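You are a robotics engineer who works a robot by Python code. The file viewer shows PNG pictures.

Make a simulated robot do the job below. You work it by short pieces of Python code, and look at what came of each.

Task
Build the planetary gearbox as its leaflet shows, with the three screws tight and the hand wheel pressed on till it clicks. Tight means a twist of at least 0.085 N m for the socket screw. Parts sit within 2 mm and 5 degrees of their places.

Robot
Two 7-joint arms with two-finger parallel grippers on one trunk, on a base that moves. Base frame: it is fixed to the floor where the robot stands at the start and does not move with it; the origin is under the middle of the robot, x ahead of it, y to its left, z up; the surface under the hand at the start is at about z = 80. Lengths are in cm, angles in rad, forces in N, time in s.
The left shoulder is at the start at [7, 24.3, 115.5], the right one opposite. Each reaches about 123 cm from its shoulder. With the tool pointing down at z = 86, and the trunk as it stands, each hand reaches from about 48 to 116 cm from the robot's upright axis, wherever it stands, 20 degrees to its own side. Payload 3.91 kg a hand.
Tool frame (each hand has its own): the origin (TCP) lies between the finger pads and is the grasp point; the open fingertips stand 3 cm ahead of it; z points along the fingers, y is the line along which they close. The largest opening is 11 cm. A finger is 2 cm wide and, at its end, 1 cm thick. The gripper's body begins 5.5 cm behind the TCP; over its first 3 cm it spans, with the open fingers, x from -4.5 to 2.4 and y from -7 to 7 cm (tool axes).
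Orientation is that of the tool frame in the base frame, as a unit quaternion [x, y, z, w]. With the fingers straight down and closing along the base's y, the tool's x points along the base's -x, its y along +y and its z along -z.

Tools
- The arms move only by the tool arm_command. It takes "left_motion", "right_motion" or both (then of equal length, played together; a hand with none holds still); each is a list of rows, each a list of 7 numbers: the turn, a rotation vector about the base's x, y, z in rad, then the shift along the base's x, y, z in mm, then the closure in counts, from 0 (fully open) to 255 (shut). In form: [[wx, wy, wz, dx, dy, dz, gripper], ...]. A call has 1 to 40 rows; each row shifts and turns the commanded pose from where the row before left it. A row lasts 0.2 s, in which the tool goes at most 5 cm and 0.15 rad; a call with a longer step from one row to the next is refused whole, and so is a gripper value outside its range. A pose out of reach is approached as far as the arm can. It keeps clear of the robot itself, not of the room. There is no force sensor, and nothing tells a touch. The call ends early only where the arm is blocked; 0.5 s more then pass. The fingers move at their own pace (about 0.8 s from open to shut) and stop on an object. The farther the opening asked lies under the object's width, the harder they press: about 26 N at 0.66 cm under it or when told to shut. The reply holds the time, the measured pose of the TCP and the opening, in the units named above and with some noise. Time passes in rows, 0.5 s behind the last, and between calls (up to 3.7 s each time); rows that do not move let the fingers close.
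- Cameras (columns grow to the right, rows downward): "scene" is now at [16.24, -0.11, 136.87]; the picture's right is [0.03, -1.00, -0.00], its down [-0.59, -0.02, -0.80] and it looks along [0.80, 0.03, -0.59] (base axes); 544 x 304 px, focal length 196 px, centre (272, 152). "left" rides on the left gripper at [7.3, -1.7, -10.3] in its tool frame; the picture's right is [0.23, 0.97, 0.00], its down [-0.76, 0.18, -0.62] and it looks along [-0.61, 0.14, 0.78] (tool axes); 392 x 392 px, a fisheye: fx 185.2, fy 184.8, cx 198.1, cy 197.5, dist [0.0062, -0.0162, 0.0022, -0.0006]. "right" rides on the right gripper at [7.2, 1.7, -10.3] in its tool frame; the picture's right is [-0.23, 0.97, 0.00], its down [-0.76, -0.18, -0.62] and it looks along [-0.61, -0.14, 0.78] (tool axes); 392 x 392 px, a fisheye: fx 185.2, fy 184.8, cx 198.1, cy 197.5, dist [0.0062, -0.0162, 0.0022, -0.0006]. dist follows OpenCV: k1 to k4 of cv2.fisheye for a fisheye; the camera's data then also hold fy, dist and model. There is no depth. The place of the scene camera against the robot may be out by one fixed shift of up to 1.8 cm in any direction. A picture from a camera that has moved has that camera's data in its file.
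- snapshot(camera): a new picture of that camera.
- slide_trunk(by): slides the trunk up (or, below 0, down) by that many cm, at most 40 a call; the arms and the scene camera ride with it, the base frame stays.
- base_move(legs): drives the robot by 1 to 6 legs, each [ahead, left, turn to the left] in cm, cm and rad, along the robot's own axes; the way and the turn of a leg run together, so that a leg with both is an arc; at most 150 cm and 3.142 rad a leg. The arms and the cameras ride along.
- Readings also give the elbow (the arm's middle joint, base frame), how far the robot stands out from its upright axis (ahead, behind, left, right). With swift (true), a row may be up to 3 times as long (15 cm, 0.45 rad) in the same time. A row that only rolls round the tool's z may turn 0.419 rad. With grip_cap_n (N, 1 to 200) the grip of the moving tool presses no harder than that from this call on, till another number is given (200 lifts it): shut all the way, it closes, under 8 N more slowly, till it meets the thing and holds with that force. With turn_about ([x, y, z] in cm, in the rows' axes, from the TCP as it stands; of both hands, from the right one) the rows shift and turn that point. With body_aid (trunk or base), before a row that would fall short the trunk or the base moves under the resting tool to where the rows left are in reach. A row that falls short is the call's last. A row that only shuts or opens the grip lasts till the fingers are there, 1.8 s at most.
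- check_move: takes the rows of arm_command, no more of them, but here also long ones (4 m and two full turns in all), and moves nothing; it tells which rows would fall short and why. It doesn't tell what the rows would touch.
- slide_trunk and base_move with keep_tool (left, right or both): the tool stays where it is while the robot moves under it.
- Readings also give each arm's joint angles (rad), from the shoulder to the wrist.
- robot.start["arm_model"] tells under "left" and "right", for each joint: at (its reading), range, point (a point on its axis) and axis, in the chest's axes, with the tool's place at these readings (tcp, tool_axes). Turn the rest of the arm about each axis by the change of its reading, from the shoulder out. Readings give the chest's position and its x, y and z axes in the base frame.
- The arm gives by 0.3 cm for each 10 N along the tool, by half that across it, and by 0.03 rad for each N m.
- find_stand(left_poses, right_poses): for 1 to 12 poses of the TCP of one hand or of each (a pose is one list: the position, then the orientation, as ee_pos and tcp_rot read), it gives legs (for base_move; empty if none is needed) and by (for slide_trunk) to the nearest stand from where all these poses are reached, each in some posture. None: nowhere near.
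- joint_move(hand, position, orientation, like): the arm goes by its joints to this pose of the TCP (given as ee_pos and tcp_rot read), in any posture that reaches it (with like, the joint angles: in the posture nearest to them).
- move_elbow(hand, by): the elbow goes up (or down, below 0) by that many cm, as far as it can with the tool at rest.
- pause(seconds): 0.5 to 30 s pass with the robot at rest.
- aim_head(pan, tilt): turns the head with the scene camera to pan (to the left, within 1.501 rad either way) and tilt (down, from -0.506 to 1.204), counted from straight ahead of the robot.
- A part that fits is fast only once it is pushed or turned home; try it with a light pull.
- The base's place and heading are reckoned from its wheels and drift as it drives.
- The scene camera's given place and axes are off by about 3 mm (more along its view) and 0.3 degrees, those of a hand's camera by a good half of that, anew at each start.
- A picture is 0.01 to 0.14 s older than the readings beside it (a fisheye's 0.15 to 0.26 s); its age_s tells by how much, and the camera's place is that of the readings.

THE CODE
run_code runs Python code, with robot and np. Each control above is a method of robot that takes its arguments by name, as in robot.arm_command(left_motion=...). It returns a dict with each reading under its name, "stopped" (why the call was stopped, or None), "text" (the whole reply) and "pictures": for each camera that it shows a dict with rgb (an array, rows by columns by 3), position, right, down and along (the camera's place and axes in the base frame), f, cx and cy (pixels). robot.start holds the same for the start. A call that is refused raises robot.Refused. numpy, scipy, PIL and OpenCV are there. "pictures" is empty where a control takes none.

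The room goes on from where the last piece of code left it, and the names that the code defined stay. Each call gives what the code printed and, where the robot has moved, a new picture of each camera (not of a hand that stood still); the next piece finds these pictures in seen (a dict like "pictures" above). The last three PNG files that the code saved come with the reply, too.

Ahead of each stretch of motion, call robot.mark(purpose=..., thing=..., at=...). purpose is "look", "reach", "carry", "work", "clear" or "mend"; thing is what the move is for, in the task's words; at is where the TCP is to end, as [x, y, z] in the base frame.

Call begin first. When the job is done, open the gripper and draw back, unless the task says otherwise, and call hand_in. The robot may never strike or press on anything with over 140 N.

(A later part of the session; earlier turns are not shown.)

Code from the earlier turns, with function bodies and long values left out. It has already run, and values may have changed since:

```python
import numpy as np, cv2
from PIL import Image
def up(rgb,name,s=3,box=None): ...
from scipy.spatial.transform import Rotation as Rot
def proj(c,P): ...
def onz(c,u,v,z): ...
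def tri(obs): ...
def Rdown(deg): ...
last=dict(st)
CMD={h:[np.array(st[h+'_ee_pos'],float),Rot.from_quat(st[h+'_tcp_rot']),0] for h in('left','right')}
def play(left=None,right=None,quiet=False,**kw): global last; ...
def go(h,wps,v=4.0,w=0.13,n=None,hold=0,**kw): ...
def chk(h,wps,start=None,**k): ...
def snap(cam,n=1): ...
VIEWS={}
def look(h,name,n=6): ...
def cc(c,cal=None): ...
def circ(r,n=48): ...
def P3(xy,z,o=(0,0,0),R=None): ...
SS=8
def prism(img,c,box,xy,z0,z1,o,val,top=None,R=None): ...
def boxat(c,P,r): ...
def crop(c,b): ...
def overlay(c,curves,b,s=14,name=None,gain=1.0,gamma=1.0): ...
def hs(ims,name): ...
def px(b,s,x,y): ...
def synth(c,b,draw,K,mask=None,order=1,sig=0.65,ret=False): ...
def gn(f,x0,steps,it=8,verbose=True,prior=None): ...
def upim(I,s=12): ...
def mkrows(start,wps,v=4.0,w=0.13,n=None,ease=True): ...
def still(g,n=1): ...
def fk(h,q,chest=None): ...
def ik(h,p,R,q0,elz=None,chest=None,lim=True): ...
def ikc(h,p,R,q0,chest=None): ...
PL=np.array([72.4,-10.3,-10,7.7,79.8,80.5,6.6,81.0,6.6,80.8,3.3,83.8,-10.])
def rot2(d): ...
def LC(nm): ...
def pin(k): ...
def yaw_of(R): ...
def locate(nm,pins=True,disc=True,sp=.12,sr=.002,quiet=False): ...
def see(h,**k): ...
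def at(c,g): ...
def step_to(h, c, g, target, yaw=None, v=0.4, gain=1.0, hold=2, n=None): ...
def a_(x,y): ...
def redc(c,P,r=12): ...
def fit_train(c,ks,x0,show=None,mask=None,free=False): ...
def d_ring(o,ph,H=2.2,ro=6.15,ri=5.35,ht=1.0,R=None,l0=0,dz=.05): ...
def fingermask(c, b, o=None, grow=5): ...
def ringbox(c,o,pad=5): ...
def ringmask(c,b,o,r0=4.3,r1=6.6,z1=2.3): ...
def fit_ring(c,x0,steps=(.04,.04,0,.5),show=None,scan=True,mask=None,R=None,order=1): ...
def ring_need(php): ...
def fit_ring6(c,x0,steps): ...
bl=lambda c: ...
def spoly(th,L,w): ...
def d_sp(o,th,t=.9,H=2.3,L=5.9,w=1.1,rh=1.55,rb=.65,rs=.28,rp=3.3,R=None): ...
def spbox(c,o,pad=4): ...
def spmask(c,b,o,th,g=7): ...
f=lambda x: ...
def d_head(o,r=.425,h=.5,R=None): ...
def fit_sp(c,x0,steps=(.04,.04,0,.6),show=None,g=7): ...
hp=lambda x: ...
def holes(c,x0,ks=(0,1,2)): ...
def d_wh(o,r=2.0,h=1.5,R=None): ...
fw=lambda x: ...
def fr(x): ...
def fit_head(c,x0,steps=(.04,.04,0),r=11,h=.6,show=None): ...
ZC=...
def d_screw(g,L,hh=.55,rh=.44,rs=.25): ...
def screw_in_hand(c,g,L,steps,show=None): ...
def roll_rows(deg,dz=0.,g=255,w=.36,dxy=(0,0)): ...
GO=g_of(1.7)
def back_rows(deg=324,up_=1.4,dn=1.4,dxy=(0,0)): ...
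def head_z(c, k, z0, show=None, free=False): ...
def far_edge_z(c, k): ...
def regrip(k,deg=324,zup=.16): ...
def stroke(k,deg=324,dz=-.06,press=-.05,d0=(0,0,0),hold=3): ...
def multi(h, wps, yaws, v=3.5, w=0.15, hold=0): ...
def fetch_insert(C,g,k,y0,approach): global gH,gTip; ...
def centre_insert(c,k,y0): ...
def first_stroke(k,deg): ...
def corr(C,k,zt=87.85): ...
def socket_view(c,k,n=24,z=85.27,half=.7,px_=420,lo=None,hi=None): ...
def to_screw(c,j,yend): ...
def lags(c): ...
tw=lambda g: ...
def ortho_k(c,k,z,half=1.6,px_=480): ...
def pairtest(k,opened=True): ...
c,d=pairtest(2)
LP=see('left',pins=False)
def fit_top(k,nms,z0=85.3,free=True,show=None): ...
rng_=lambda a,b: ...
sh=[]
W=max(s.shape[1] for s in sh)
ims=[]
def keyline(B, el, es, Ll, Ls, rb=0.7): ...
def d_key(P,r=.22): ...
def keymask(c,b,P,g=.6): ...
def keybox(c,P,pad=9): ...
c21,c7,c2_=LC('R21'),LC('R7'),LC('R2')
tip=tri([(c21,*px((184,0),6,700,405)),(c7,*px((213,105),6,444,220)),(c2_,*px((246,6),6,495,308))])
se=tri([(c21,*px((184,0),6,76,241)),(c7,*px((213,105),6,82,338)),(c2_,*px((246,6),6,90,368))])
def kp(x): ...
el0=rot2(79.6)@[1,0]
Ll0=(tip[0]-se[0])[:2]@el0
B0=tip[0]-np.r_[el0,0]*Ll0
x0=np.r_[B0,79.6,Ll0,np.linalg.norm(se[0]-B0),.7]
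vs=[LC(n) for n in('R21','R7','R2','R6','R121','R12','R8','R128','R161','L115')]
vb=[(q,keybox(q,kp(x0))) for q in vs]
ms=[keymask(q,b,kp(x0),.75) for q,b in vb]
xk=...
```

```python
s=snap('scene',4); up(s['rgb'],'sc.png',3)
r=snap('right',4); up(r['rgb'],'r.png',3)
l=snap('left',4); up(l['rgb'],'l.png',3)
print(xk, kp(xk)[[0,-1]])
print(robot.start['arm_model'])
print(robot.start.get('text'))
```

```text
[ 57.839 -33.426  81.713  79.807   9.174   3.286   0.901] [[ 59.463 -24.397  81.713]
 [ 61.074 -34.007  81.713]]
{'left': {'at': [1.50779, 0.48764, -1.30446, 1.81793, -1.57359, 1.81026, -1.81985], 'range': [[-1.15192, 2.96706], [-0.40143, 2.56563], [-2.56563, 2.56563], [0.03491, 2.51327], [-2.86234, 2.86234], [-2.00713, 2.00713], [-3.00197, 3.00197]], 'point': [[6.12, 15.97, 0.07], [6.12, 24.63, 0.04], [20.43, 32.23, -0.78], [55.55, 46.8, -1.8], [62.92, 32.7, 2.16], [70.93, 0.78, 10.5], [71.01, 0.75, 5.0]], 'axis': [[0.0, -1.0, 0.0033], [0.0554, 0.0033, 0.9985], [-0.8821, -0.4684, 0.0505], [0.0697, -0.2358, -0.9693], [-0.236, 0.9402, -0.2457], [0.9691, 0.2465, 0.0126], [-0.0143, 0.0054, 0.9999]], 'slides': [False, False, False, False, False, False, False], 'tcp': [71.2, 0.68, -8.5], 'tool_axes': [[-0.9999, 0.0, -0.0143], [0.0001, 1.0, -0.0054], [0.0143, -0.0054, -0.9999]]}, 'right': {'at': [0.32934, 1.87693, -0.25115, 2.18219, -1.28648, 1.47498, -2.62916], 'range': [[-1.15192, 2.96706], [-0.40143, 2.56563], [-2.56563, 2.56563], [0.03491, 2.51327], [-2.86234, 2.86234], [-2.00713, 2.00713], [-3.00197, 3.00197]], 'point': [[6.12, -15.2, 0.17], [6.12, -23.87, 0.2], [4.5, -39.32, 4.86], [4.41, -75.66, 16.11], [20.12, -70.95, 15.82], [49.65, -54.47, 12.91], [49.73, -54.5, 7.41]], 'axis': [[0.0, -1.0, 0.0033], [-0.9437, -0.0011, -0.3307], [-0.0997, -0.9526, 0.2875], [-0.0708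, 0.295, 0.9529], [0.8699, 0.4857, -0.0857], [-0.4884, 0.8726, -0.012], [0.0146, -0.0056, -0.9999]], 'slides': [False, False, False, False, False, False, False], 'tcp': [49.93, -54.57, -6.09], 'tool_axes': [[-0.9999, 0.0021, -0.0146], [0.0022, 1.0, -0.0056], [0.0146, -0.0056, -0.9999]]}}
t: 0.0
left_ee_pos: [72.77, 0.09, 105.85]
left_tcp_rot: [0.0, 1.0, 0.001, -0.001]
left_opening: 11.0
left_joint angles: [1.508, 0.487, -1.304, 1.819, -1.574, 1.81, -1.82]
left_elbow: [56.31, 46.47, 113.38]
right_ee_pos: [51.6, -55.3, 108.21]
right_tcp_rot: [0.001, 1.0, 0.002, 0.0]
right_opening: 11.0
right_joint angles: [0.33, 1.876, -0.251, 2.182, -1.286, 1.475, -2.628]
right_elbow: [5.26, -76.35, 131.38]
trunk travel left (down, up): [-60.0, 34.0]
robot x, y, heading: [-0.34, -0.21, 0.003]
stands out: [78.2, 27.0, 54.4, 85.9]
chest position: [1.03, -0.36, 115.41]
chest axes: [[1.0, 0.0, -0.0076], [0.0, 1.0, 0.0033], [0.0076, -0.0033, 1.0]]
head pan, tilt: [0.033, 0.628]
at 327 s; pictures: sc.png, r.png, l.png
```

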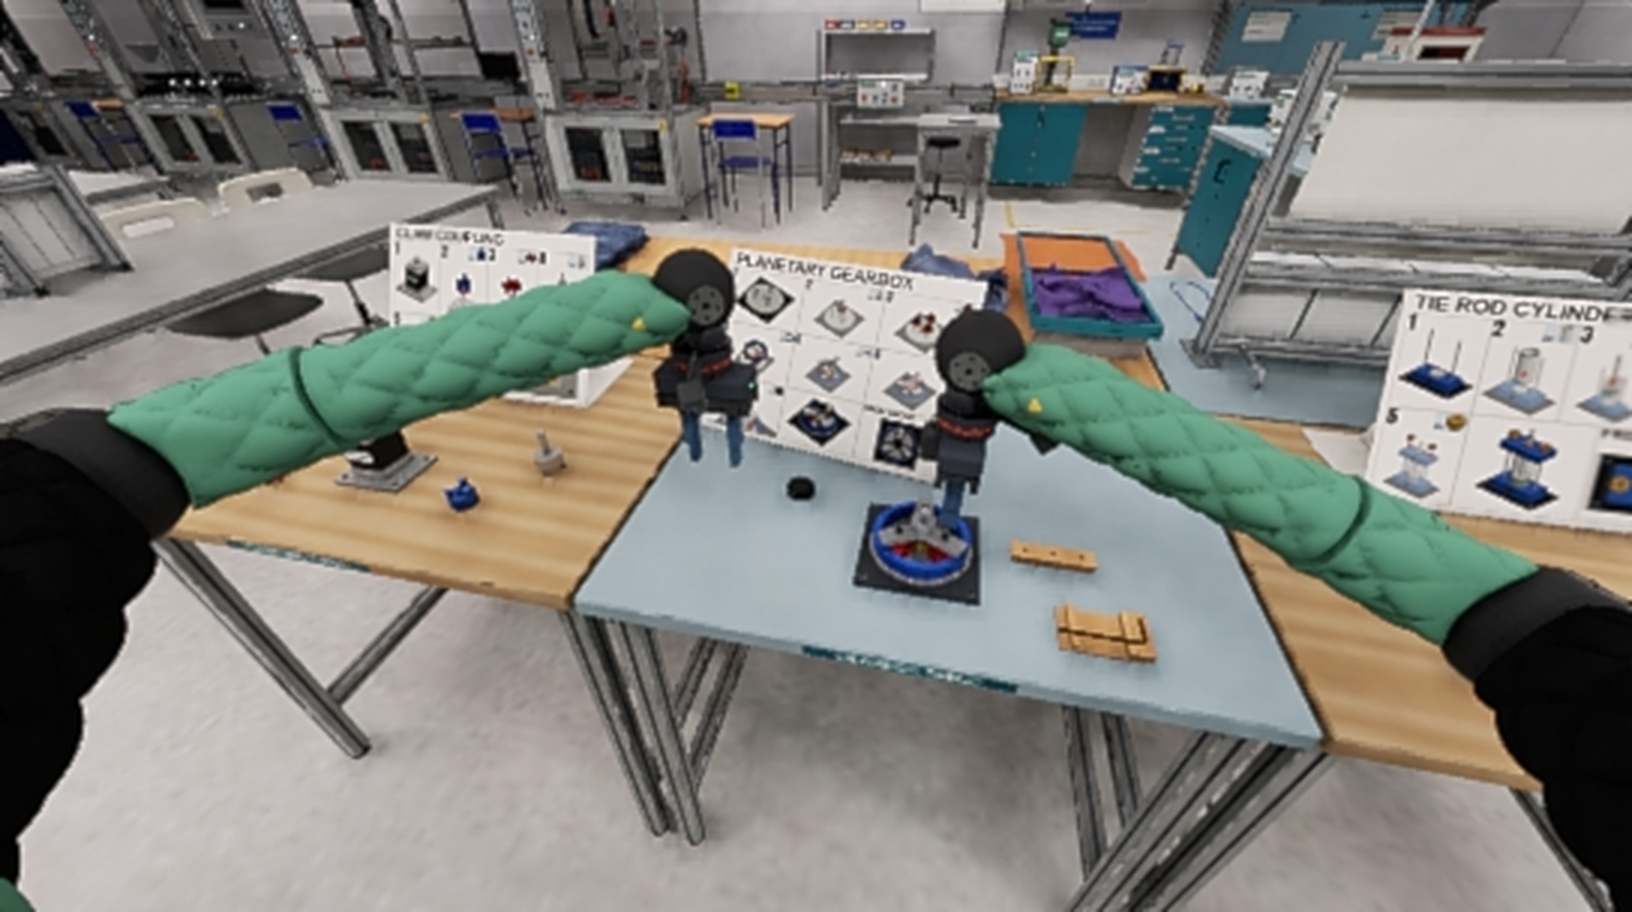

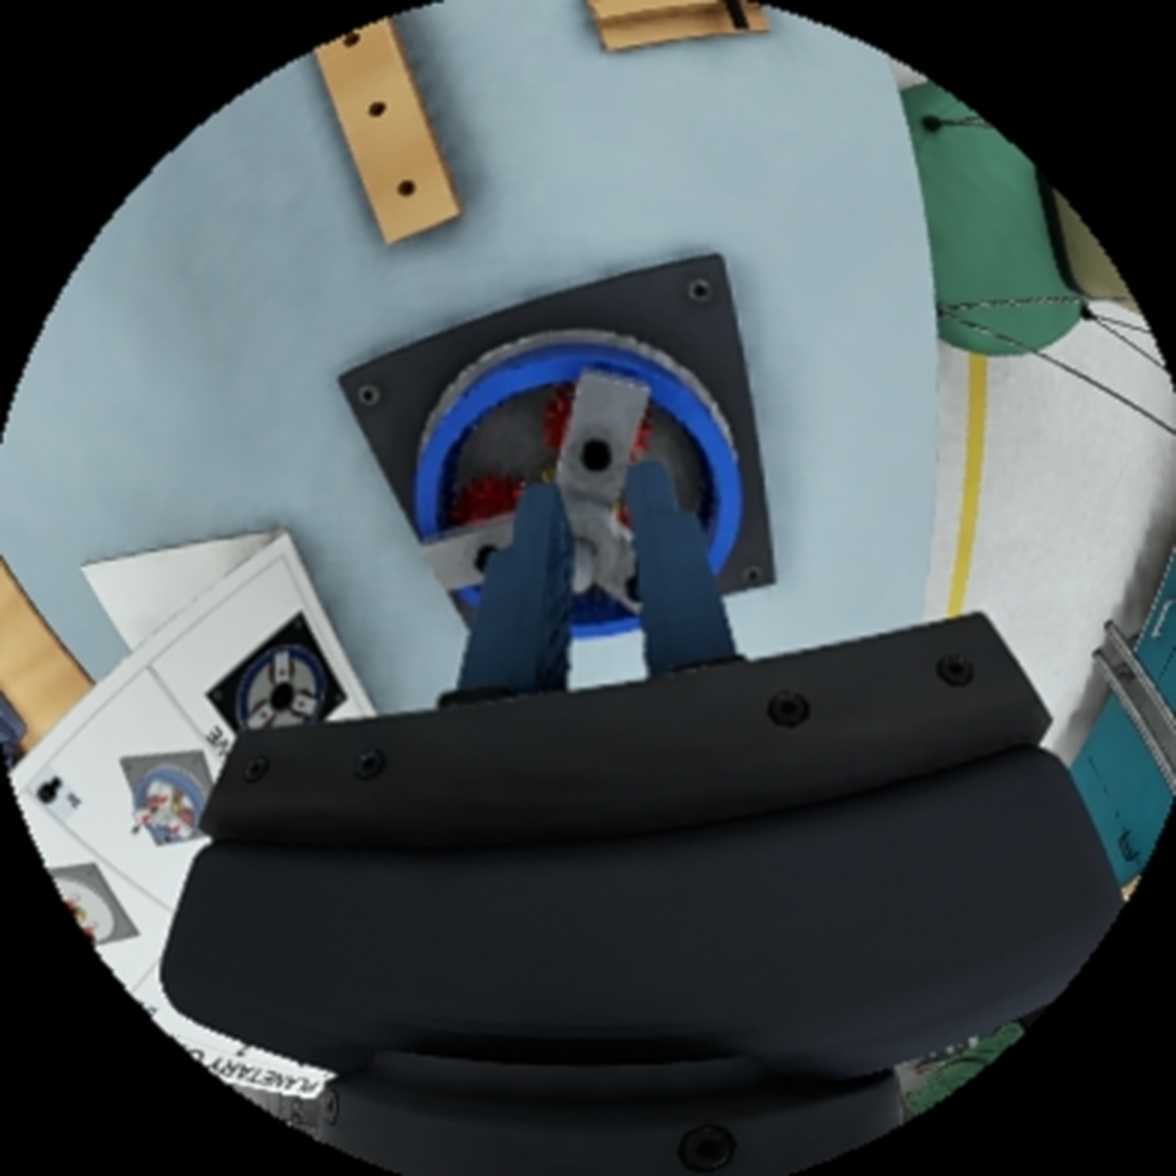

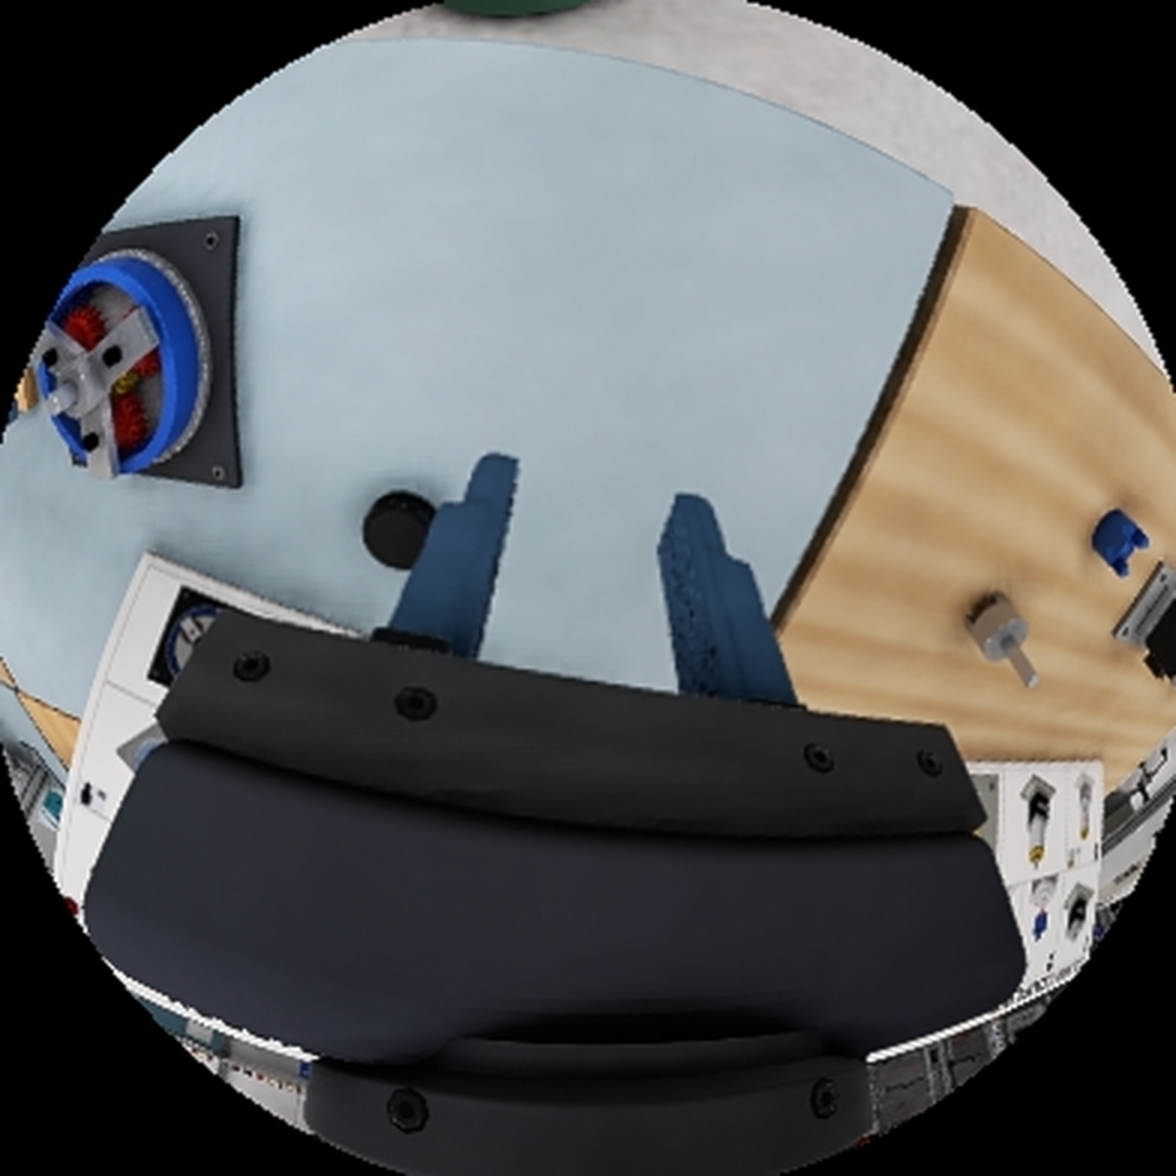

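```python
up(robot.start['pictures']['scene']['rgb'],'s0.png',3)
print(list(VIEWS.keys()))
P=kp(xk)
best=[]
for nm,v in VIEWS.items():
    try:
        c=LC(nm)
    except Exception as e:
        continue
    uv=proj(c,P)
    if np.all(np.hypot(uv[:,0]-198,uv[:,1]-197)<180):
        d=np.linalg.norm(np.array(c['position'])-P[len(P)//2])
        best.append((round(d,1),nm,np.round(c['position'],1).tolist(),np.round(uv.mean(0)).tolist()))
best.sort(); 
for b in best[:25]: print(b)
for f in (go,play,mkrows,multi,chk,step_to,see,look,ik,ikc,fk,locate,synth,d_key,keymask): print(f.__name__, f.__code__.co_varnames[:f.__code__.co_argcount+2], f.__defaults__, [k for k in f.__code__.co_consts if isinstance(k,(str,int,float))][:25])
```

```text
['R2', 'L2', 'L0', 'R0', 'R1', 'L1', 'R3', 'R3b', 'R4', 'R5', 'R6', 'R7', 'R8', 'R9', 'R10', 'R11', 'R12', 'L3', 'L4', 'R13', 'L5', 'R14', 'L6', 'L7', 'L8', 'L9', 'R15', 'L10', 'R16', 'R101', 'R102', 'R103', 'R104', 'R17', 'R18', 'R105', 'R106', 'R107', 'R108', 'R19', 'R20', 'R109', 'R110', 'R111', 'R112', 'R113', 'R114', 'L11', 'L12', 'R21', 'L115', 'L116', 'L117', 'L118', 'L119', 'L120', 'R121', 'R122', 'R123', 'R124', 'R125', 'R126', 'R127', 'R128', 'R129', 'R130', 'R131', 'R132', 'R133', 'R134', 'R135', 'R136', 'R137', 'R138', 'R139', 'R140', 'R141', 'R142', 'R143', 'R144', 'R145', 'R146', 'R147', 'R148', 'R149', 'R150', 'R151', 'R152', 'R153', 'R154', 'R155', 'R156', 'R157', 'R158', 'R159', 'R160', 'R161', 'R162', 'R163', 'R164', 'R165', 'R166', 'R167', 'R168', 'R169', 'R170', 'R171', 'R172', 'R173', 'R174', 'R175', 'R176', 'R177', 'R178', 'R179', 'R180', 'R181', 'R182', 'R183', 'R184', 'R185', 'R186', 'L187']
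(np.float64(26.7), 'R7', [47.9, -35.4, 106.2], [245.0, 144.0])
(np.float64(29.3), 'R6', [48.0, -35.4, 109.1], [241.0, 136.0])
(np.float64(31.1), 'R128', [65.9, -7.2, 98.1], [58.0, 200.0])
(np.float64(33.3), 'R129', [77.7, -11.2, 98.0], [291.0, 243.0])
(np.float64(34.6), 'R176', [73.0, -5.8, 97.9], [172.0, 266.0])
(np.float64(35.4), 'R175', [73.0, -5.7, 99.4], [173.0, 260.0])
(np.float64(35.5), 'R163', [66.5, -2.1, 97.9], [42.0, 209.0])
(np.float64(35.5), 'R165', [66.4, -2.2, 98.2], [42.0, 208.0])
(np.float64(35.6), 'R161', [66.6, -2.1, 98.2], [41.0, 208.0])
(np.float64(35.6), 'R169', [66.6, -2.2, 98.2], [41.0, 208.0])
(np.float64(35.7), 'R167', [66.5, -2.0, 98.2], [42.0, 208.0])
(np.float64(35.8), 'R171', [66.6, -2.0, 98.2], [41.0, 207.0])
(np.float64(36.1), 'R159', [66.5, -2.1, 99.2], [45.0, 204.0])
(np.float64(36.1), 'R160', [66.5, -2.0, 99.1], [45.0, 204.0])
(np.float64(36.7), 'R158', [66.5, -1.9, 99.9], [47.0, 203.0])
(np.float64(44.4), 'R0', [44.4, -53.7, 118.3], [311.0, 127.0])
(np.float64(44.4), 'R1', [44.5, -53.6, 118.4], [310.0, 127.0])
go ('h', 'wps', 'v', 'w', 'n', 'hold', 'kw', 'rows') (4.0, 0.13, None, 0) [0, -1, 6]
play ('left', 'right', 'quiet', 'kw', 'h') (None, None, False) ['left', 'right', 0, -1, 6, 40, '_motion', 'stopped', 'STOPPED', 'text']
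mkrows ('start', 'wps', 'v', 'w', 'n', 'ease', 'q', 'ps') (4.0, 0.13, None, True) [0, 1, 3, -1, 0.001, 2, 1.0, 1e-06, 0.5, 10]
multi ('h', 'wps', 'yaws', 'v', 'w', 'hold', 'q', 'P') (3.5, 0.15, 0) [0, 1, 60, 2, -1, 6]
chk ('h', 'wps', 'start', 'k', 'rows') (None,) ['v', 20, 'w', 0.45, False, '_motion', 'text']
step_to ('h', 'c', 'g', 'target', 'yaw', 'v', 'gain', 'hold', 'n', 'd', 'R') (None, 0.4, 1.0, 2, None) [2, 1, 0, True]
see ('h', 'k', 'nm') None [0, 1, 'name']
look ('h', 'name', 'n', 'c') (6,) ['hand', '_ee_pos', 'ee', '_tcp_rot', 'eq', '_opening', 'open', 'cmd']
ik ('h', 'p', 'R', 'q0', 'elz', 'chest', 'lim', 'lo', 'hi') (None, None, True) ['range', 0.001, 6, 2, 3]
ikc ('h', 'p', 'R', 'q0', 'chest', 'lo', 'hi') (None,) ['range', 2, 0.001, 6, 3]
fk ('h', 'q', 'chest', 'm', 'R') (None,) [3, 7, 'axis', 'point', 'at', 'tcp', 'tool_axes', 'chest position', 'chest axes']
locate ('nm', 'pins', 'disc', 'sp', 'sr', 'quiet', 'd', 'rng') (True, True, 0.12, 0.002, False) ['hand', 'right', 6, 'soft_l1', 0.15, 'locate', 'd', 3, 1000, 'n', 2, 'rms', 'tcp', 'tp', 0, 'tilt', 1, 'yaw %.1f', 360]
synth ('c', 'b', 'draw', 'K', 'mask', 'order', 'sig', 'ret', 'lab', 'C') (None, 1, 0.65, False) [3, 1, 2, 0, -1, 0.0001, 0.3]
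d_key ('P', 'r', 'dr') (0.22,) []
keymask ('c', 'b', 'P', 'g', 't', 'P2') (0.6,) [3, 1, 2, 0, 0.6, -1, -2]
at 327 s; pictures: s0.png
```

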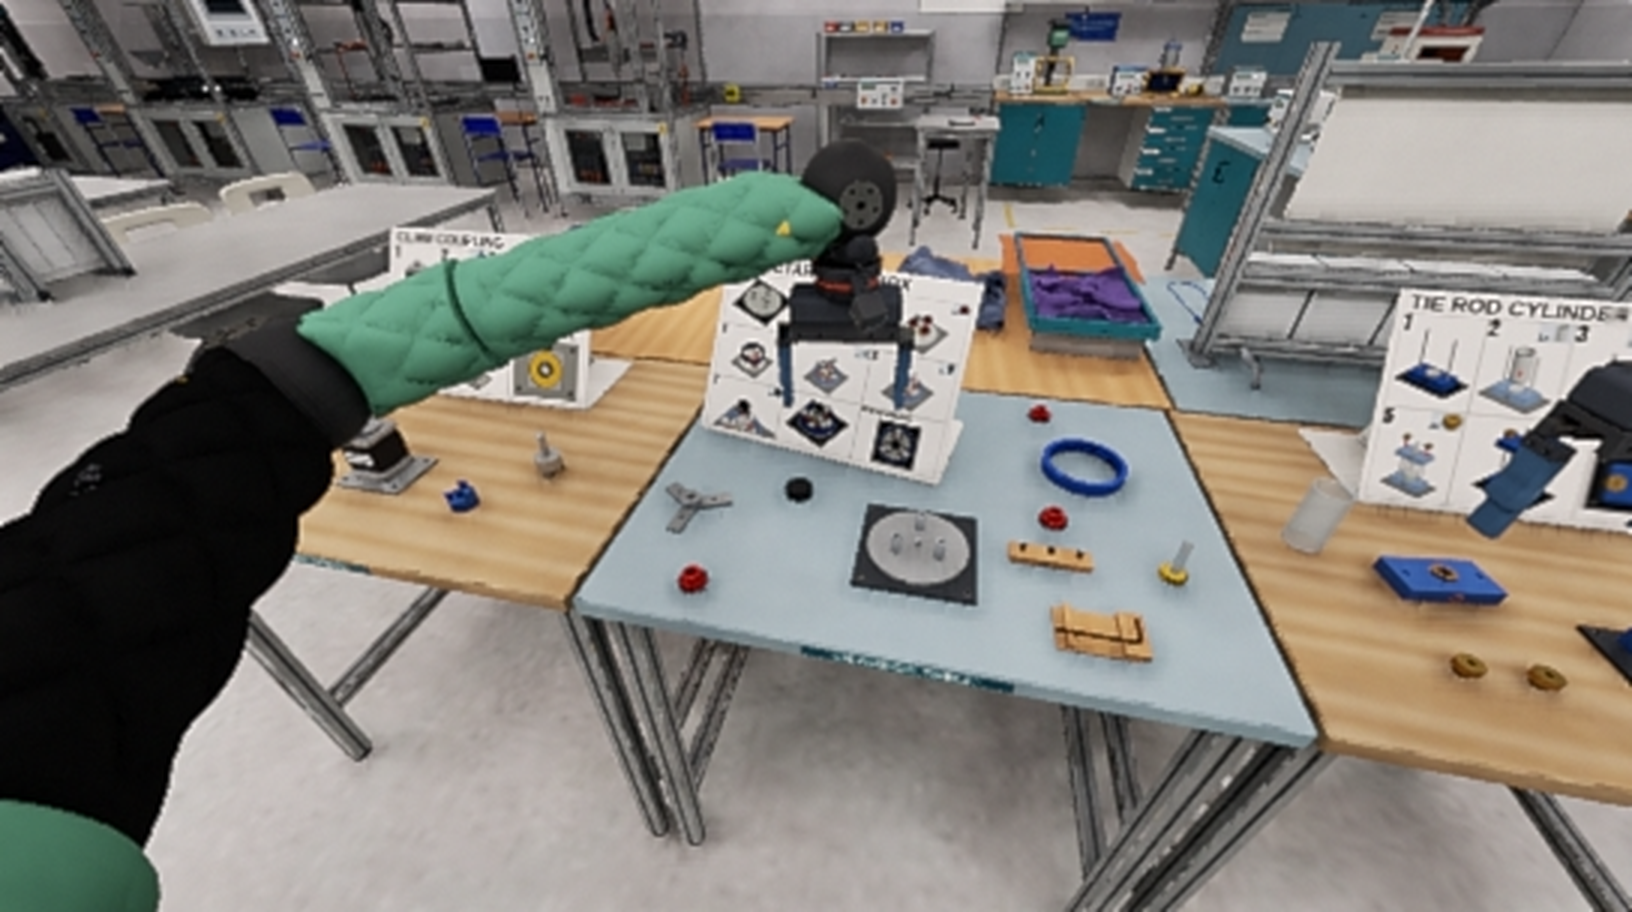

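```python
el=np.r_[np.cos(np.radians(xk[3])),np.sin(np.radians(xk[3])),0]; Bk=np.array(xk[:3])
SG=4.5
def Rhor(d):
    z=np.r_[np.cos(np.radians(d)),np.sin(np.radians(d)),0]; y=np.array([0,0,1.]); x=np.cross(y,z)
    return Rot.from_matrix(np.c_[x,y,z])
ppick=Bk+SG*el+[0,0,2.89-0.45]; Rpick=Rdown(xk[3])
print(ppick)
from scipy.spatial.transform import Slerp
def track(h,q,poses,n=8):
    p0,R0=poses[0]
    for p1,R1 in poses[1:]:
        sl=Slerp([0,1],Rot.concatenate([R0,R1]))
        for t in np.linspace(0,1,n+1)[1:]:
            r=ikc(h,p0+(p1-p0)*t,sl(t),q)
            q=r[0]
        print(h,np.round(p1,1),np.round(q,2),[np.round(a,2) if np.ndim(a)<2 else '' for a in r[1:]])
        p0,R0=p1,R1
    return q
for d in (70,90,110):
    print('d',d)
    Rh=Rhor(d); corner=np.array([61.5,-29,95.5]); ph=corner-Rh.apply([SG,0,2.44])
    try:
        track('right',np.array(last['right_joint angles']),[(CMD['right'][0],CMD['right'][1]),(ppick+[0,0,7],Rpick),(ppick,Rpick),(ppick+[0,0,6],Rpick),(ph,Rh)])
    except Exception as e: print('ERR',e)
    chk('right',[(ppick+[0,0,7],Rpick,216),(ppick,Rpick,216),(ppick+[0,0,6],Rpick,255),(ph,Rh,255)])
```

```text
[ 58.636 -28.997  84.153]
d 70
right [ 58.6 -29.   91.2] [ 1.55  1.15 -1.66  2.24 -1.65  1.49  2.85] [np.float64(0.0), array([ 32.81, -71.64, 114.68])]
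right [ 58.6 -29.   84.2] [ 1.39  1.14 -1.63  2.22 -1.77  1.44  2.85] [np.float64(0.0), array([ 32.96, -71.32, 110.6 ])]
right [ 58.6 -29.   90.2] [ 1.53  1.15 -1.66  2.24 -1.66  1.48  2.85] [np.float64(0.0), array([ 32.84, -71.61, 114.1 ])]
right [ 64.9 -32.8  95.5] [ 0.39  1.33 -0.66  2.03 -0.14  0.63  2.93] [np.float64(0.0), array([ 15.74, -75.86, 102.77])]
every row is in reach
d 90
right [ 58.6 -29.   91.2] [ 1.55  1.15 -1.66  2.24 -1.65  1.49  2.85] [np.float64(0.0), array([ 32.81, -71.64, 114.68])]
right [ 58.6 -29.   84.2] [ 1.39  1.14 -1.63  2.22 -1.77  1.44  2.85] [np.float64(0.0), array([ 32.96, -71.32, 110.6 ])]
right [ 58.6 -29.   90.2] [ 1.53  1.15 -1.66  2.24 -1.66  1.48  2.85] [np.float64(0.0), array([ 32.84, -71.61, 114.1 ])]
right [ 66.  -31.4  95.5] [ 0.75  1.25 -0.98  1.88 -0.21  1.    3.  ] [np.float64(0.0), array([ 22.48, -74.2 , 102.38])]
every row is in reach
d 110
right [ 58.6 -29.   91.2] [ 1.55  1.15 -1.66  2.24 -1.65  1.49  2.85] [np.float64(0.0), array([ 32.81, -71.64, 114.68])]
right [ 58.6 -29.   84.2] [ 1.39  1.14 -1.63  2.22 -1.77  1.44  2.85] [np.float64(0.0), array([ 32.96, -71.32, 110.6 ])]
right [ 58.6 -29.   90.2] [ 1.53  1.15 -1.66  2.24 -1.66  1.48  2.85] [np.float64(0.0), array([ 32.84, -71.61, 114.1 ])]
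right [ 66.6 -29.8  95.5] [ 1.02  1.14 -1.24  1.74 -0.21  1.34  3.  ] [np.float64(0.0), array([ 29.79, -71.59, 103.16])]
every row is in reach
at 327 s; pictures: scene
```

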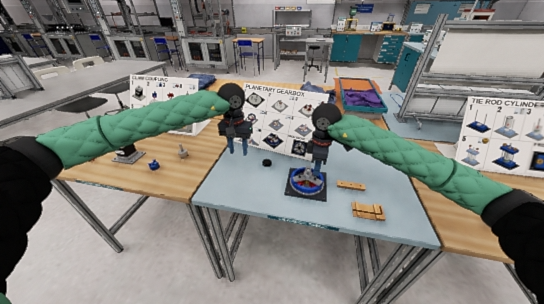

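```python
for d in (60,70,80,90):
    Rh=Rhor(d); corner=np.array([61.5,-29,95.5]); ph=corner-Rh.apply([SG,0,2.44])
    q=np.array([0.39,1.33,-0.66,2.03,-0.14,0.63,2.93])
    for ez in (98,103,108,113,118):
        r=ik('right',ph,Rh,q,elz=ez,lim=False); q=r[0]
        print(d,ez,np.round(q,2),np.round(r[2],1))
for ez in (98,103,108,113,118):
    r=ik('right',ppick,Rpick,np.array([1.39,1.14,-1.63,2.22,-1.77,1.44,2.85]),elz=ez,lim=False); print('pick',ez,np.round(r[0],2),np.round(r[2],1))
def both(wr,wl,v=20,w=0.45):
    rr=mkrows(CMD['right'],wr,v=v,w=w,ease=False); rl=mkrows(CMD['left'],wl,v=v,w=w,ease=False)
    return rr,rl
print(type(mkrows(CMD['right'],[(ppick,Rpick,216)],v=20,w=.45,ease=False)))
```

```text
60 98 [ 0.04  1.25 -0.26  2.12 -0.34  0.45  3.09] [ 11.5 -75.   98. ]
60 103 [ 0.18  1.35 -0.47  2.12 -0.05  0.43  2.83] [ 12.9 -76.3 103. ]
60 108 [ 0.54  1.43 -0.89  2.12  0.24  0.44  2.57] [ 14.6 -77.  108. ]
60 113 [ 1.39  1.46 -1.8   2.12  0.51  0.48  2.34] [ 16.6 -77.2 113. ]
60 118 [ 2.03  1.4  -2.5   2.12  0.73  0.55  2.14] [ 19.  -76.7 118. ]
70 98 [ 0.21  1.24 -0.41  2.03 -0.34  0.65  3.1 ] [ 14.5 -74.7  98. ]
70 103 [ 0.41  1.33 -0.67  2.03 -0.13  0.63  2.92] [ 15.8 -75.9 103. ]
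70 108 [ 0.81  1.4  -1.14  2.03  0.08  0.62  2.73] [ 17.4 -76.6 108. ]
70 113 [ 1.44  1.41 -1.83  2.03  0.29  0.65  2.55] [ 19.3 -76.6 113. ]
70 118 [ 1.93  1.35 -2.39  2.03  0.49  0.69  2.38] [ 21.6 -76.1 118. ]
80 98 [ 0.39  1.22 -0.57  1.95 -0.33  0.85  3.11] [ 17.9 -74.1  98. ]
80 103 [ 0.62  1.3  -0.87  1.95 -0.17  0.82  2.96] [ 19.1 -75.3 103. ]
80 108 [ 0.99  1.35 -1.31  1.95  0.    0.81  2.81] [ 20.6 -75.8 108. ]
80 113 [ 1.47  1.35 -1.85  1.95  0.18  0.82  2.66] [ 22.5 -75.8 113. ]
80 118 [ 1.85  1.3  -2.3   1.95  0.35  0.85  2.51] [ 24.6 -75.1 118. ]
90 98 [ 0.56  1.19 -0.72  1.88 -0.33  1.03  3.11] [ 21.5 -73.2  98. ]
90 103 [ 0.79  1.26 -1.02  1.88 -0.19  1.    2.99] [ 22.6 -74.3 103. ]
90 108 [ 1.12  1.29 -1.42  1.88 -0.05  0.99  2.86] [ 24.1 -74.8 108. ]
90 113 [ 1.49  1.28 -1.86  1.88  0.1   0.99  2.72] [ 25.9 -74.7 113. ]
90 118 [ 1.8   1.23 -2.25  1.88  0.25  1.01  2.59] [ 27.9 -73.9 118. ]
pick 98 [ 0.85  1.07 -0.99  2.22 -1.88  1.7   2.78] [ 30.1 -69.8  98. ]
pick 103 [ 1.04  1.11 -1.23  2.22 -1.83  1.59  2.81] [ 31.2 -70.9 103. ]
pick 108 [ 1.27  1.13 -1.49  2.22 -1.79  1.49  2.84] [ 32.3 -71.3 108. ]
pick 113 [ 1.5   1.13 -1.76  2.22 -1.75  1.39  2.86] [ 33.5 -71.2 113. ]
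pick 118 [ 1.72  1.1  -2.01  2.22 -1.71  1.28  2.87] [ 34.8 -70.4 118. ]
<class 'list'>
at 327 s; pictures: none, as the robot has not moved
```

```python
def pad2(a,b):
    n=max(len(a),len(b))
    a=a+[[0,0,0,0,0,0,a[-1][6]]]*(n-len(a)); b=b+[[0,0,0,0,0,0,b[-1][6]]]*(n-len(b))
    return a,b
DH=80; Rh=Rhor(DH); corner=np.array([61.5,-29,95.5]); ph=corner-Rh.apply([SG,0,2.44])
rr=mkrows(CMD['right'],[(ppick+[0,0,7],Rpick,216),(ppick,Rpick,216),(ppick+[0,0,6],Rpick,255),(ph,Rh,255)],v=20,w=.45,ease=False)
pl=corner+[0,0,1.59]
rl0=mkrows(CMD['left'],[(np.array([70,0,100.]),Rdown(80),200),(pl+[0,8,7],Rdown(170),200)],v=20,w=.45,ease=False)
a,b=pad2(rr,rl0)
rl1=mkrows([pl+[0,8,7],Rdown(170),200],[(pl+[0,0,5],Rdown(170),200),(pl,Rdown(170),200,2),(pl,Rdown(170),255)],v=5,w=.45,ease=False)
a,b=pad2(a,b+rl1)
print(len(a))
r=robot.check_move(left_motion=b,right_motion=a); print(r['text'])
q=track('left',np.array(last['left_joint angles']),[(CMD['left'][0],CMD['left'][1]),(np.array([70,0,100.]),Rdown(80)),(pl+[0,8,7],Rdown(170)),(pl,Rdown(170)),(np.r_[pin(2)[:2],90],Rdown(170))])
for nm in ('R7','R128'):
    c=LC(nm); P=kp(xk); b_=keybox(c,P,pad=22); overlay(c,[],b_,s=12,name=nm+'.png')
```

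```text
12
every row is in reach
left [ 70.   0. 100.] [ 1.82  0.5  -1.79  1.88 -1.4   1.41 -0.4 ] [np.float64(0.0), array([ 55.27,  47.28, 126.29])]
left [ 61.5 -21.  104.1] [ 1.89  0.13 -1.75  1.78 -1.29  1.38  1.41] [np.float64(0.0), array([ 58.84,  28.27, 131.54])]
left [ 61.5 -29.   97.1] [ 1.76 -0.01 -1.75  1.64 -1.39  1.38  1.45] [np.float64(0.0), array([ 60.42,  20.27, 124.89])]
left [ 70.6 -12.8  90. ] [ 1.66  0.26 -1.8   1.71 -1.51  1.36  1.26] [np.float64(0.0), array([ 60.3 ,  35.16, 119.09])]
at 327 s; pictures: scene, R7.png, R128.png
```

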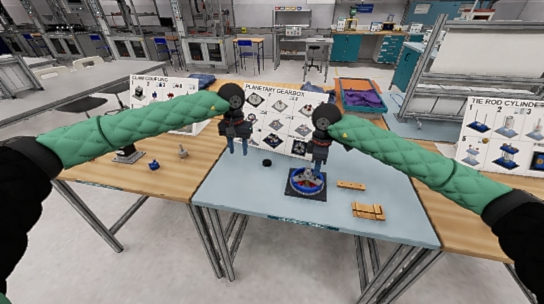

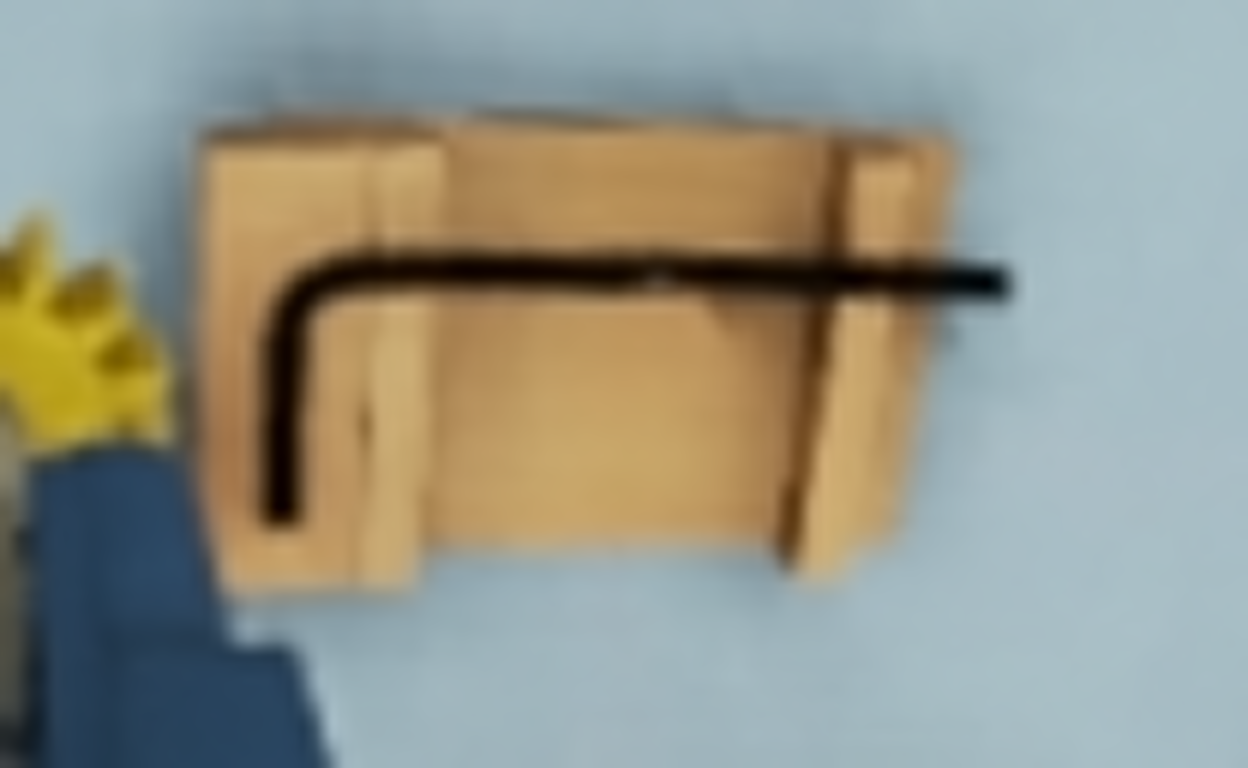

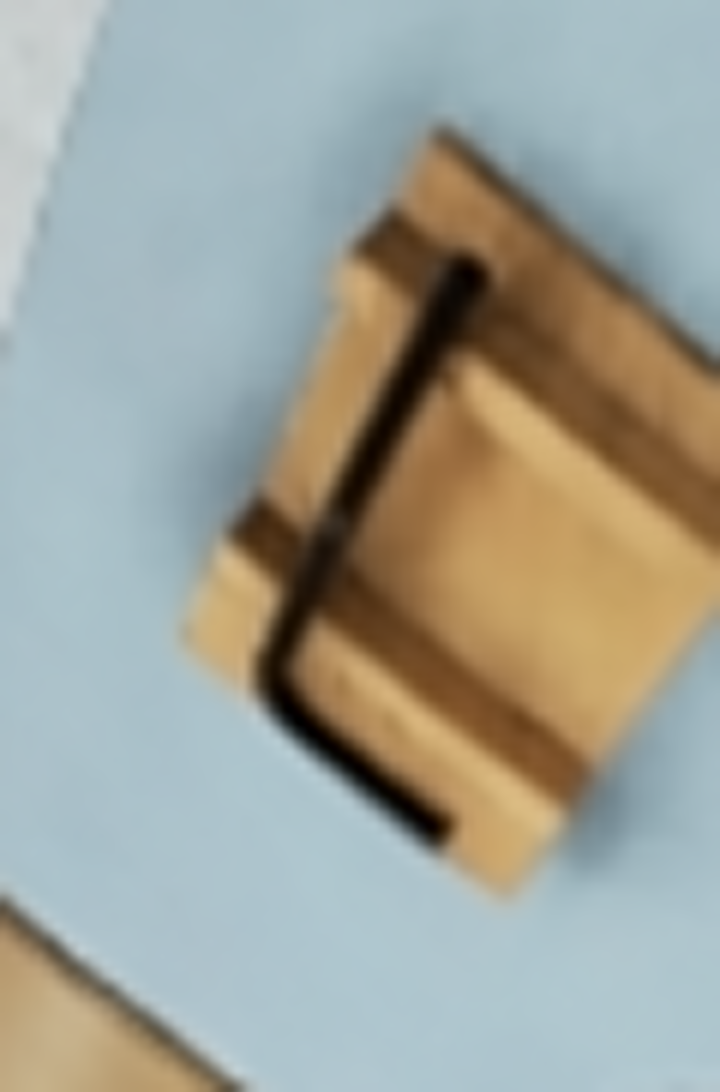

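```python
robot.mark(purpose='reach',thing='hex key',at=np.round(ppick,1).tolist())
go('right',[(np.array([64.5,-21,91.0]),Rdown(78),216),(ppick+[0,0,3.2],Rdown(79.4),216)],v=3.5,hold=3)
look('right','RK1'); c=cc(VIEWS['RK1']); print(c['tp'][0],yaw_of(c['tp'][1]))
P=kp(xk); b_=keybox(c,P,pad=30); overlay(c,[P],b_,s=8,name='k1.png')
```

```text
right pos [ 58.57 -29.13  87.32] err [-0.066 -0.133 -0.033] roterr [ 0.004 -0.005  0.007] open 1.71 q [ 0.935  1.091 -1.03   2.253 -1.822  1.707  2.813]
t 329.8 stopped None
[ 58.503 -29.059  87.309] 79.97251607174914
at 330 s; pictures: scene, right, k1.png
```

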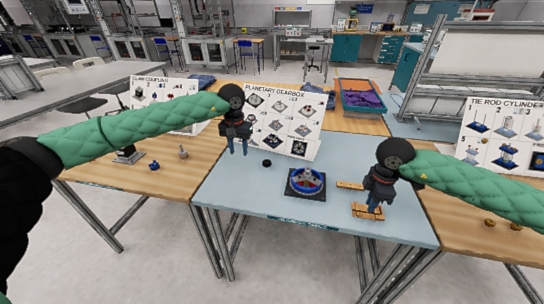

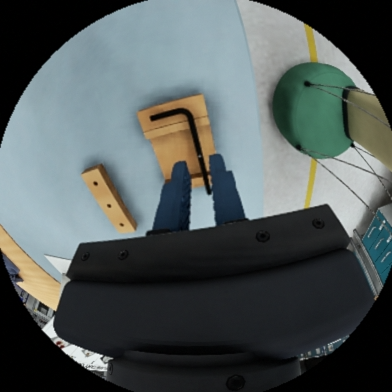

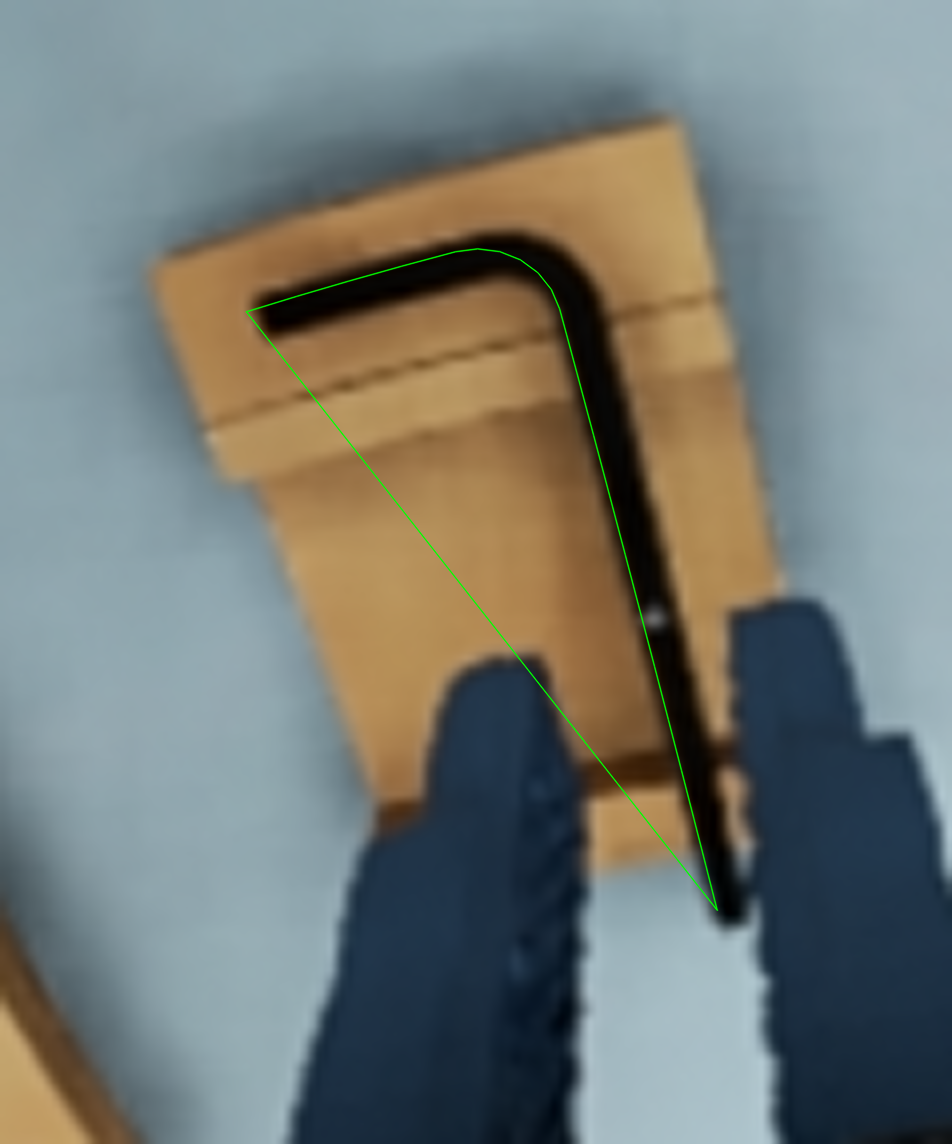

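```python
from scipy.ndimage import map_coordinates
from scipy.optimize import least_squares
KL=dict(Ll=9.17,Ls=3.29,rb=0.9)
def kpt(s,Ll=None,Ls=None,rb=None):
    # key frame: corner at 0, long leg +x, short leg +y ; s>0 on long leg, s<0 on short leg (distance from corner; arc between)
    rb=rb or KL['rb']; s=np.atleast_1d(np.asarray(s,float)); P=np.zeros((len(s),3))
    for i,a in enumerate(s):
        if a>=rb: P[i,0]=a
        elif a<=-rb: P[i,1]=-a
        else:
            t=(a+rb)/(2*rb)*np.pi/2; P[i,0]=rb-rb*np.cos(t); P[i,1]=rb-rb*np.sin(t)
    return P
def gray(c): return np.asarray(c['rgb'],float).mean(2)
def prof(G,u,n,ts): return map_coordinates(G,[u[1]+n[1]*ts,u[0]+n[0]*ts],order=3,mode='nearest')
def keyobs(c,B,R,ss,ends=(),W=6.5,mincon=25,r=0.22):
    G=gray(c); out=[]; ts=np.arange(-W,W+.01,0.1)
    for s in ss:
        P=B+R.apply(kpt([s-.05,s,s+.05])); uv=proj(c,P); t=uv[2]-uv[0]; t/=np.linalg.norm(t); n=np.array([-t[1],t[0]])
        p=np.mean([prof(G,uv[1]+k*t,n,ts) for k in (-.7,0,.7)],0)
        w0=r*185/np.linalg.norm(P[1]-np.array(c['position']))
        from scipy.ndimage import uniform_filter1d
        ps=uniform_filter1d(p,max(3,int(w0*12))); m=np.abs(ts)<W-w0-1; i0=np.where(m)[0][np.argmin(ps[m])]; dk=ps[i0]
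        e=[]
        for sg in (-1,1):
            j=np.clip(i0+sg*np.arange(0,int((w0+3)*10)),0,len(ts)-1); q=p[j]; bg=q[int(w0*10):].max()*0.97
            if bg-dk<mincon: e=None;break
            k=np.argmax(q>(bg+dk)/2)
            if k==0: e=None;break
            e.append(ts[j[k-1]]+sg*0.1*((bg+dk)/2-q[k-1])/(q[k]-q[k-1]))
        if e is None or abs((e[1]-e[0])/2/w0-1)>0.35: continue
        out.append(('m',s,uv[1]+n*(e[0]+e[1])/2,n,(e[1]-e[0])/w0*r))
    for s in ends:
        sg=np.sign(s); P=B+R.apply(kpt([s-sg*.1,s])); uv=proj(c,P); t=uv[1]-uv[0]; t/=np.linalg.norm(t)
        p=prof(G,uv[1],t,ts); dk=p[:15].mean(); bg=p[-25:].mean(); k=np.argmax(p>(bg+dk)/2)
        if bg-dk>mincon and k>0: out.append(('e',s,uv[1]+t*ts[k],t,0))
    return out
def keyres(c,B,R,ob,L=None,r=0.21):
    res=[]; cp=np.array(c['position'])
    for kind,s,u,n,w in ob:
        if kind=='m':
            uv=proj(c,B+R.apply(kpt([s],rb=None if L is None else L[2])))[0]; res.append((uv-u)@n)
        else:
            if L is not None: s=L[0] if s>0 else -L[1]
            a=np.linspace(0,2*np.pi,16); ring=np.c_[np.zeros(16),r*np.cos(a),r*np.sin(a)] if s>0 else np.c_[r*np.cos(a),np.zeros(16),r*np.sin(a)]
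            uv=proj(c,B+R.apply(kpt([s])+ring)); res.append(((uv-u)@n).max())
    return np.array(res)
def keycurve(B,R): 
    P=B+R.apply(kpt(np.r_[-KL['Ls'],np.linspace(-1,1,12),KL['Ll']])); return np.r_[P,P[::-1]]
def Rkey(yaw): 
    e1=np.r_[np.cos(np.radians(yaw)),np.sin(np.radians(yaw)),0]; e2=np.r_[e1[1],-e1[0],0]; return Rot.from_matrix(np.c_[e1,e2,np.cross(e1,e2)])
c=cc(VIEWS['RK1']); x=np.r_[Bk[:2]+[-0.2,0.03],xk[3],9.17,3.29,0.9]
ss=np.r_[np.arange(-2.9,8.8,0.25)]
for it in range(3):
    B=np.r_[x[:2],81.71]; KL.update(Ll=x[3],Ls=x[4],rb=x[5])
    ob=keyobs(c,B,Rkey(x[2]),ss,ends=(x[3],-x[4]))
    s_=least_squares(lambda y: keyres(c,np.r_[y[:2],81.71],Rkey(y[2]),ob,L=y[3:]),x,loss='soft_l1',f_scale=.2); x=s_.x
    print(np.round(x,3),len(ob),np.sqrt(np.mean(s_.fun**2)))
print([(round(o[1],2),round(o[4],3)) for o in ob])
Bk1=np.r_[x[:2],81.71]; yk1=x[2]
print('key in tool',c['tp'][1].inv().apply(Bk1+4.5*Rkey(yk1).apply([1,0,0])-c['tp'][0]),'yaw rel',yk1-yaw_of(c['tp'][1]))
overlay(c,[keycurve(Bk1,Rkey(yk1))],b_,s=8,name='k1.png')
# rest corners
for nm,(X,Y) in dict(top_near_left=(228,482),floor_left=(258,487),floor_left2=(378,803),rib2top=(376,838),rib1top_r=(735,368),floor_r=(780,585)).items():
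    u,v=px(b_,8,X,Y)
    for z in (81.5,80.55,80.15):
        p=onz(c,u,v,z); print(nm,z,np.round(Rkey(yk1).inv().apply(p-Bk1),2),end=' | ')
    print()
```

```text
[ 57.668 -33.244  79.577   9.194   3.338   0.855] 48 0.11048252196864373
[ 57.667 -33.243  79.558   9.195   3.329   0.836] 48 0.11224848816647855
[ 57.667 -33.243  79.558   9.196   3.328   0.836] 48 0.11263955147778813
[(np.float64(-2.9), np.float64(0.509)), (np.float64(-2.65), np.float64(0.513)), (np.float64(-2.4), np.float64(0.514)), (np.float64(-2.15), np.float64(0.518)), (np.float64(-1.9), np.float64(0.523)), (np.float64(-1.65), np.float64(0.525)), (np.float64(-1.4), np.float64(0.519)), (np.float64(-1.15), np.float64(0.518)), (np.float64(-0.9), np.float64(0.521)), (np.float64(-0.65), np.float64(0.51)), (np.float64(-0.4), np.float64(0.529)), (np.float64(-0.15), np.float64(0.528)), (np.float64(0.1), np.float64(0.529)), (np.float64(0.35), np.float64(0.516)), (np.float64(0.6), np.float64(0.525)), (np.float64(0.85), np.float64(0.531)), (np.float64(1.1), np.float64(0.547)), (np.float64(1.35), np.float64(0.527)), (np.float64(1.6), np.float64(0.536)), (np.float64(1.85), np.float64(0.532)), (np.float64(2.1), np.float64(0.525)), (np.float64(2.35), np.float64(0.515)), (np.float64(2.6), np.float64(0.517)), (np.float64(2.85), np.float64(0.509)), (np.float64(3.1), np.float64(0.513)), (np.float64(3.35), np.float64(0.525)), (np.float64(3.6), np.float64(0.519)), (np.float64(3.85), np.float64(0.528)), (np.float64(4.1), np.float64(0.518)), (np.float64(4.35), np.float64(0.517)), (np.float64(4.85), np.float64(0.532)), (np.float64(5.1), np.float64(0.517)), (np.float64(5.35), np.float64(0.5)), (np.float64(5.6), np.float64(0.519)), (np.float64(5.85), np.float64(0.501)), (np.float64(6.1), np.float64(0.511)), (np.float64(6.35), np.float64(0.502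)), (np.float64(6.6), np.float64(0.448)), (np.float64(6.85), np.float64(0.467)), (np.float64(7.1), np.float64(0.497)), (np.float64(7.35), np.float64(0.512)), (np.float64(7.6), np.float64(0.467)), (np.float64(7.85), np.float64(0.461)), (np.float64(8.1), np.float64(0.469)), (np.float64(8.35), np.float64(0.459)), (np.float64(8.6), np.float64(0.43)), (np.float64(9.19), 0), (np.float64(-3.33), 0)]
key in tool [-0.206  0.071  5.6  ] yaw rel -0.41414061272996605
top_near_left 81.5 [1.79 4.45 0.21] | top_near_left 80.55 [2.06 4.8  1.16] | top_near_left 80.15 [2.18 4.95 1.56] | 
floor_left 81.5 [1.95 4.12 0.21] | floor_left 80.55 [2.23 4.46 1.16] | floor_left 80.15 [2.35 4.6  1.56] | 
floor_left2 81.5 [6.48 4.12 0.21] | floor_left2 80.55 [7.04 4.45 1.16] | floor_left2 80.15 [7.27 4.59 1.56] | 
rib2top 81.5 [7.   4.32 0.21] | rib2top 80.55 [7.59 4.67 1.16] | rib2top 80.15 [7.83 4.82 1.56] | 
rib1top_r 81.5 [ 1.89 -1.48  0.21] | rib1top_r 80.55 [ 2.17 -1.48  1.16] | rib1top_r 80.15 [ 2.29 -1.48  1.56] | 
floor_r 81.5 [ 4.62 -1.48  0.21] | floor_r 80.55 [ 5.07 -1.48  1.16] | floor_r 80.15 [ 5.26 -1.48  1.56] |
at 330 s; pictures: k1.png
```

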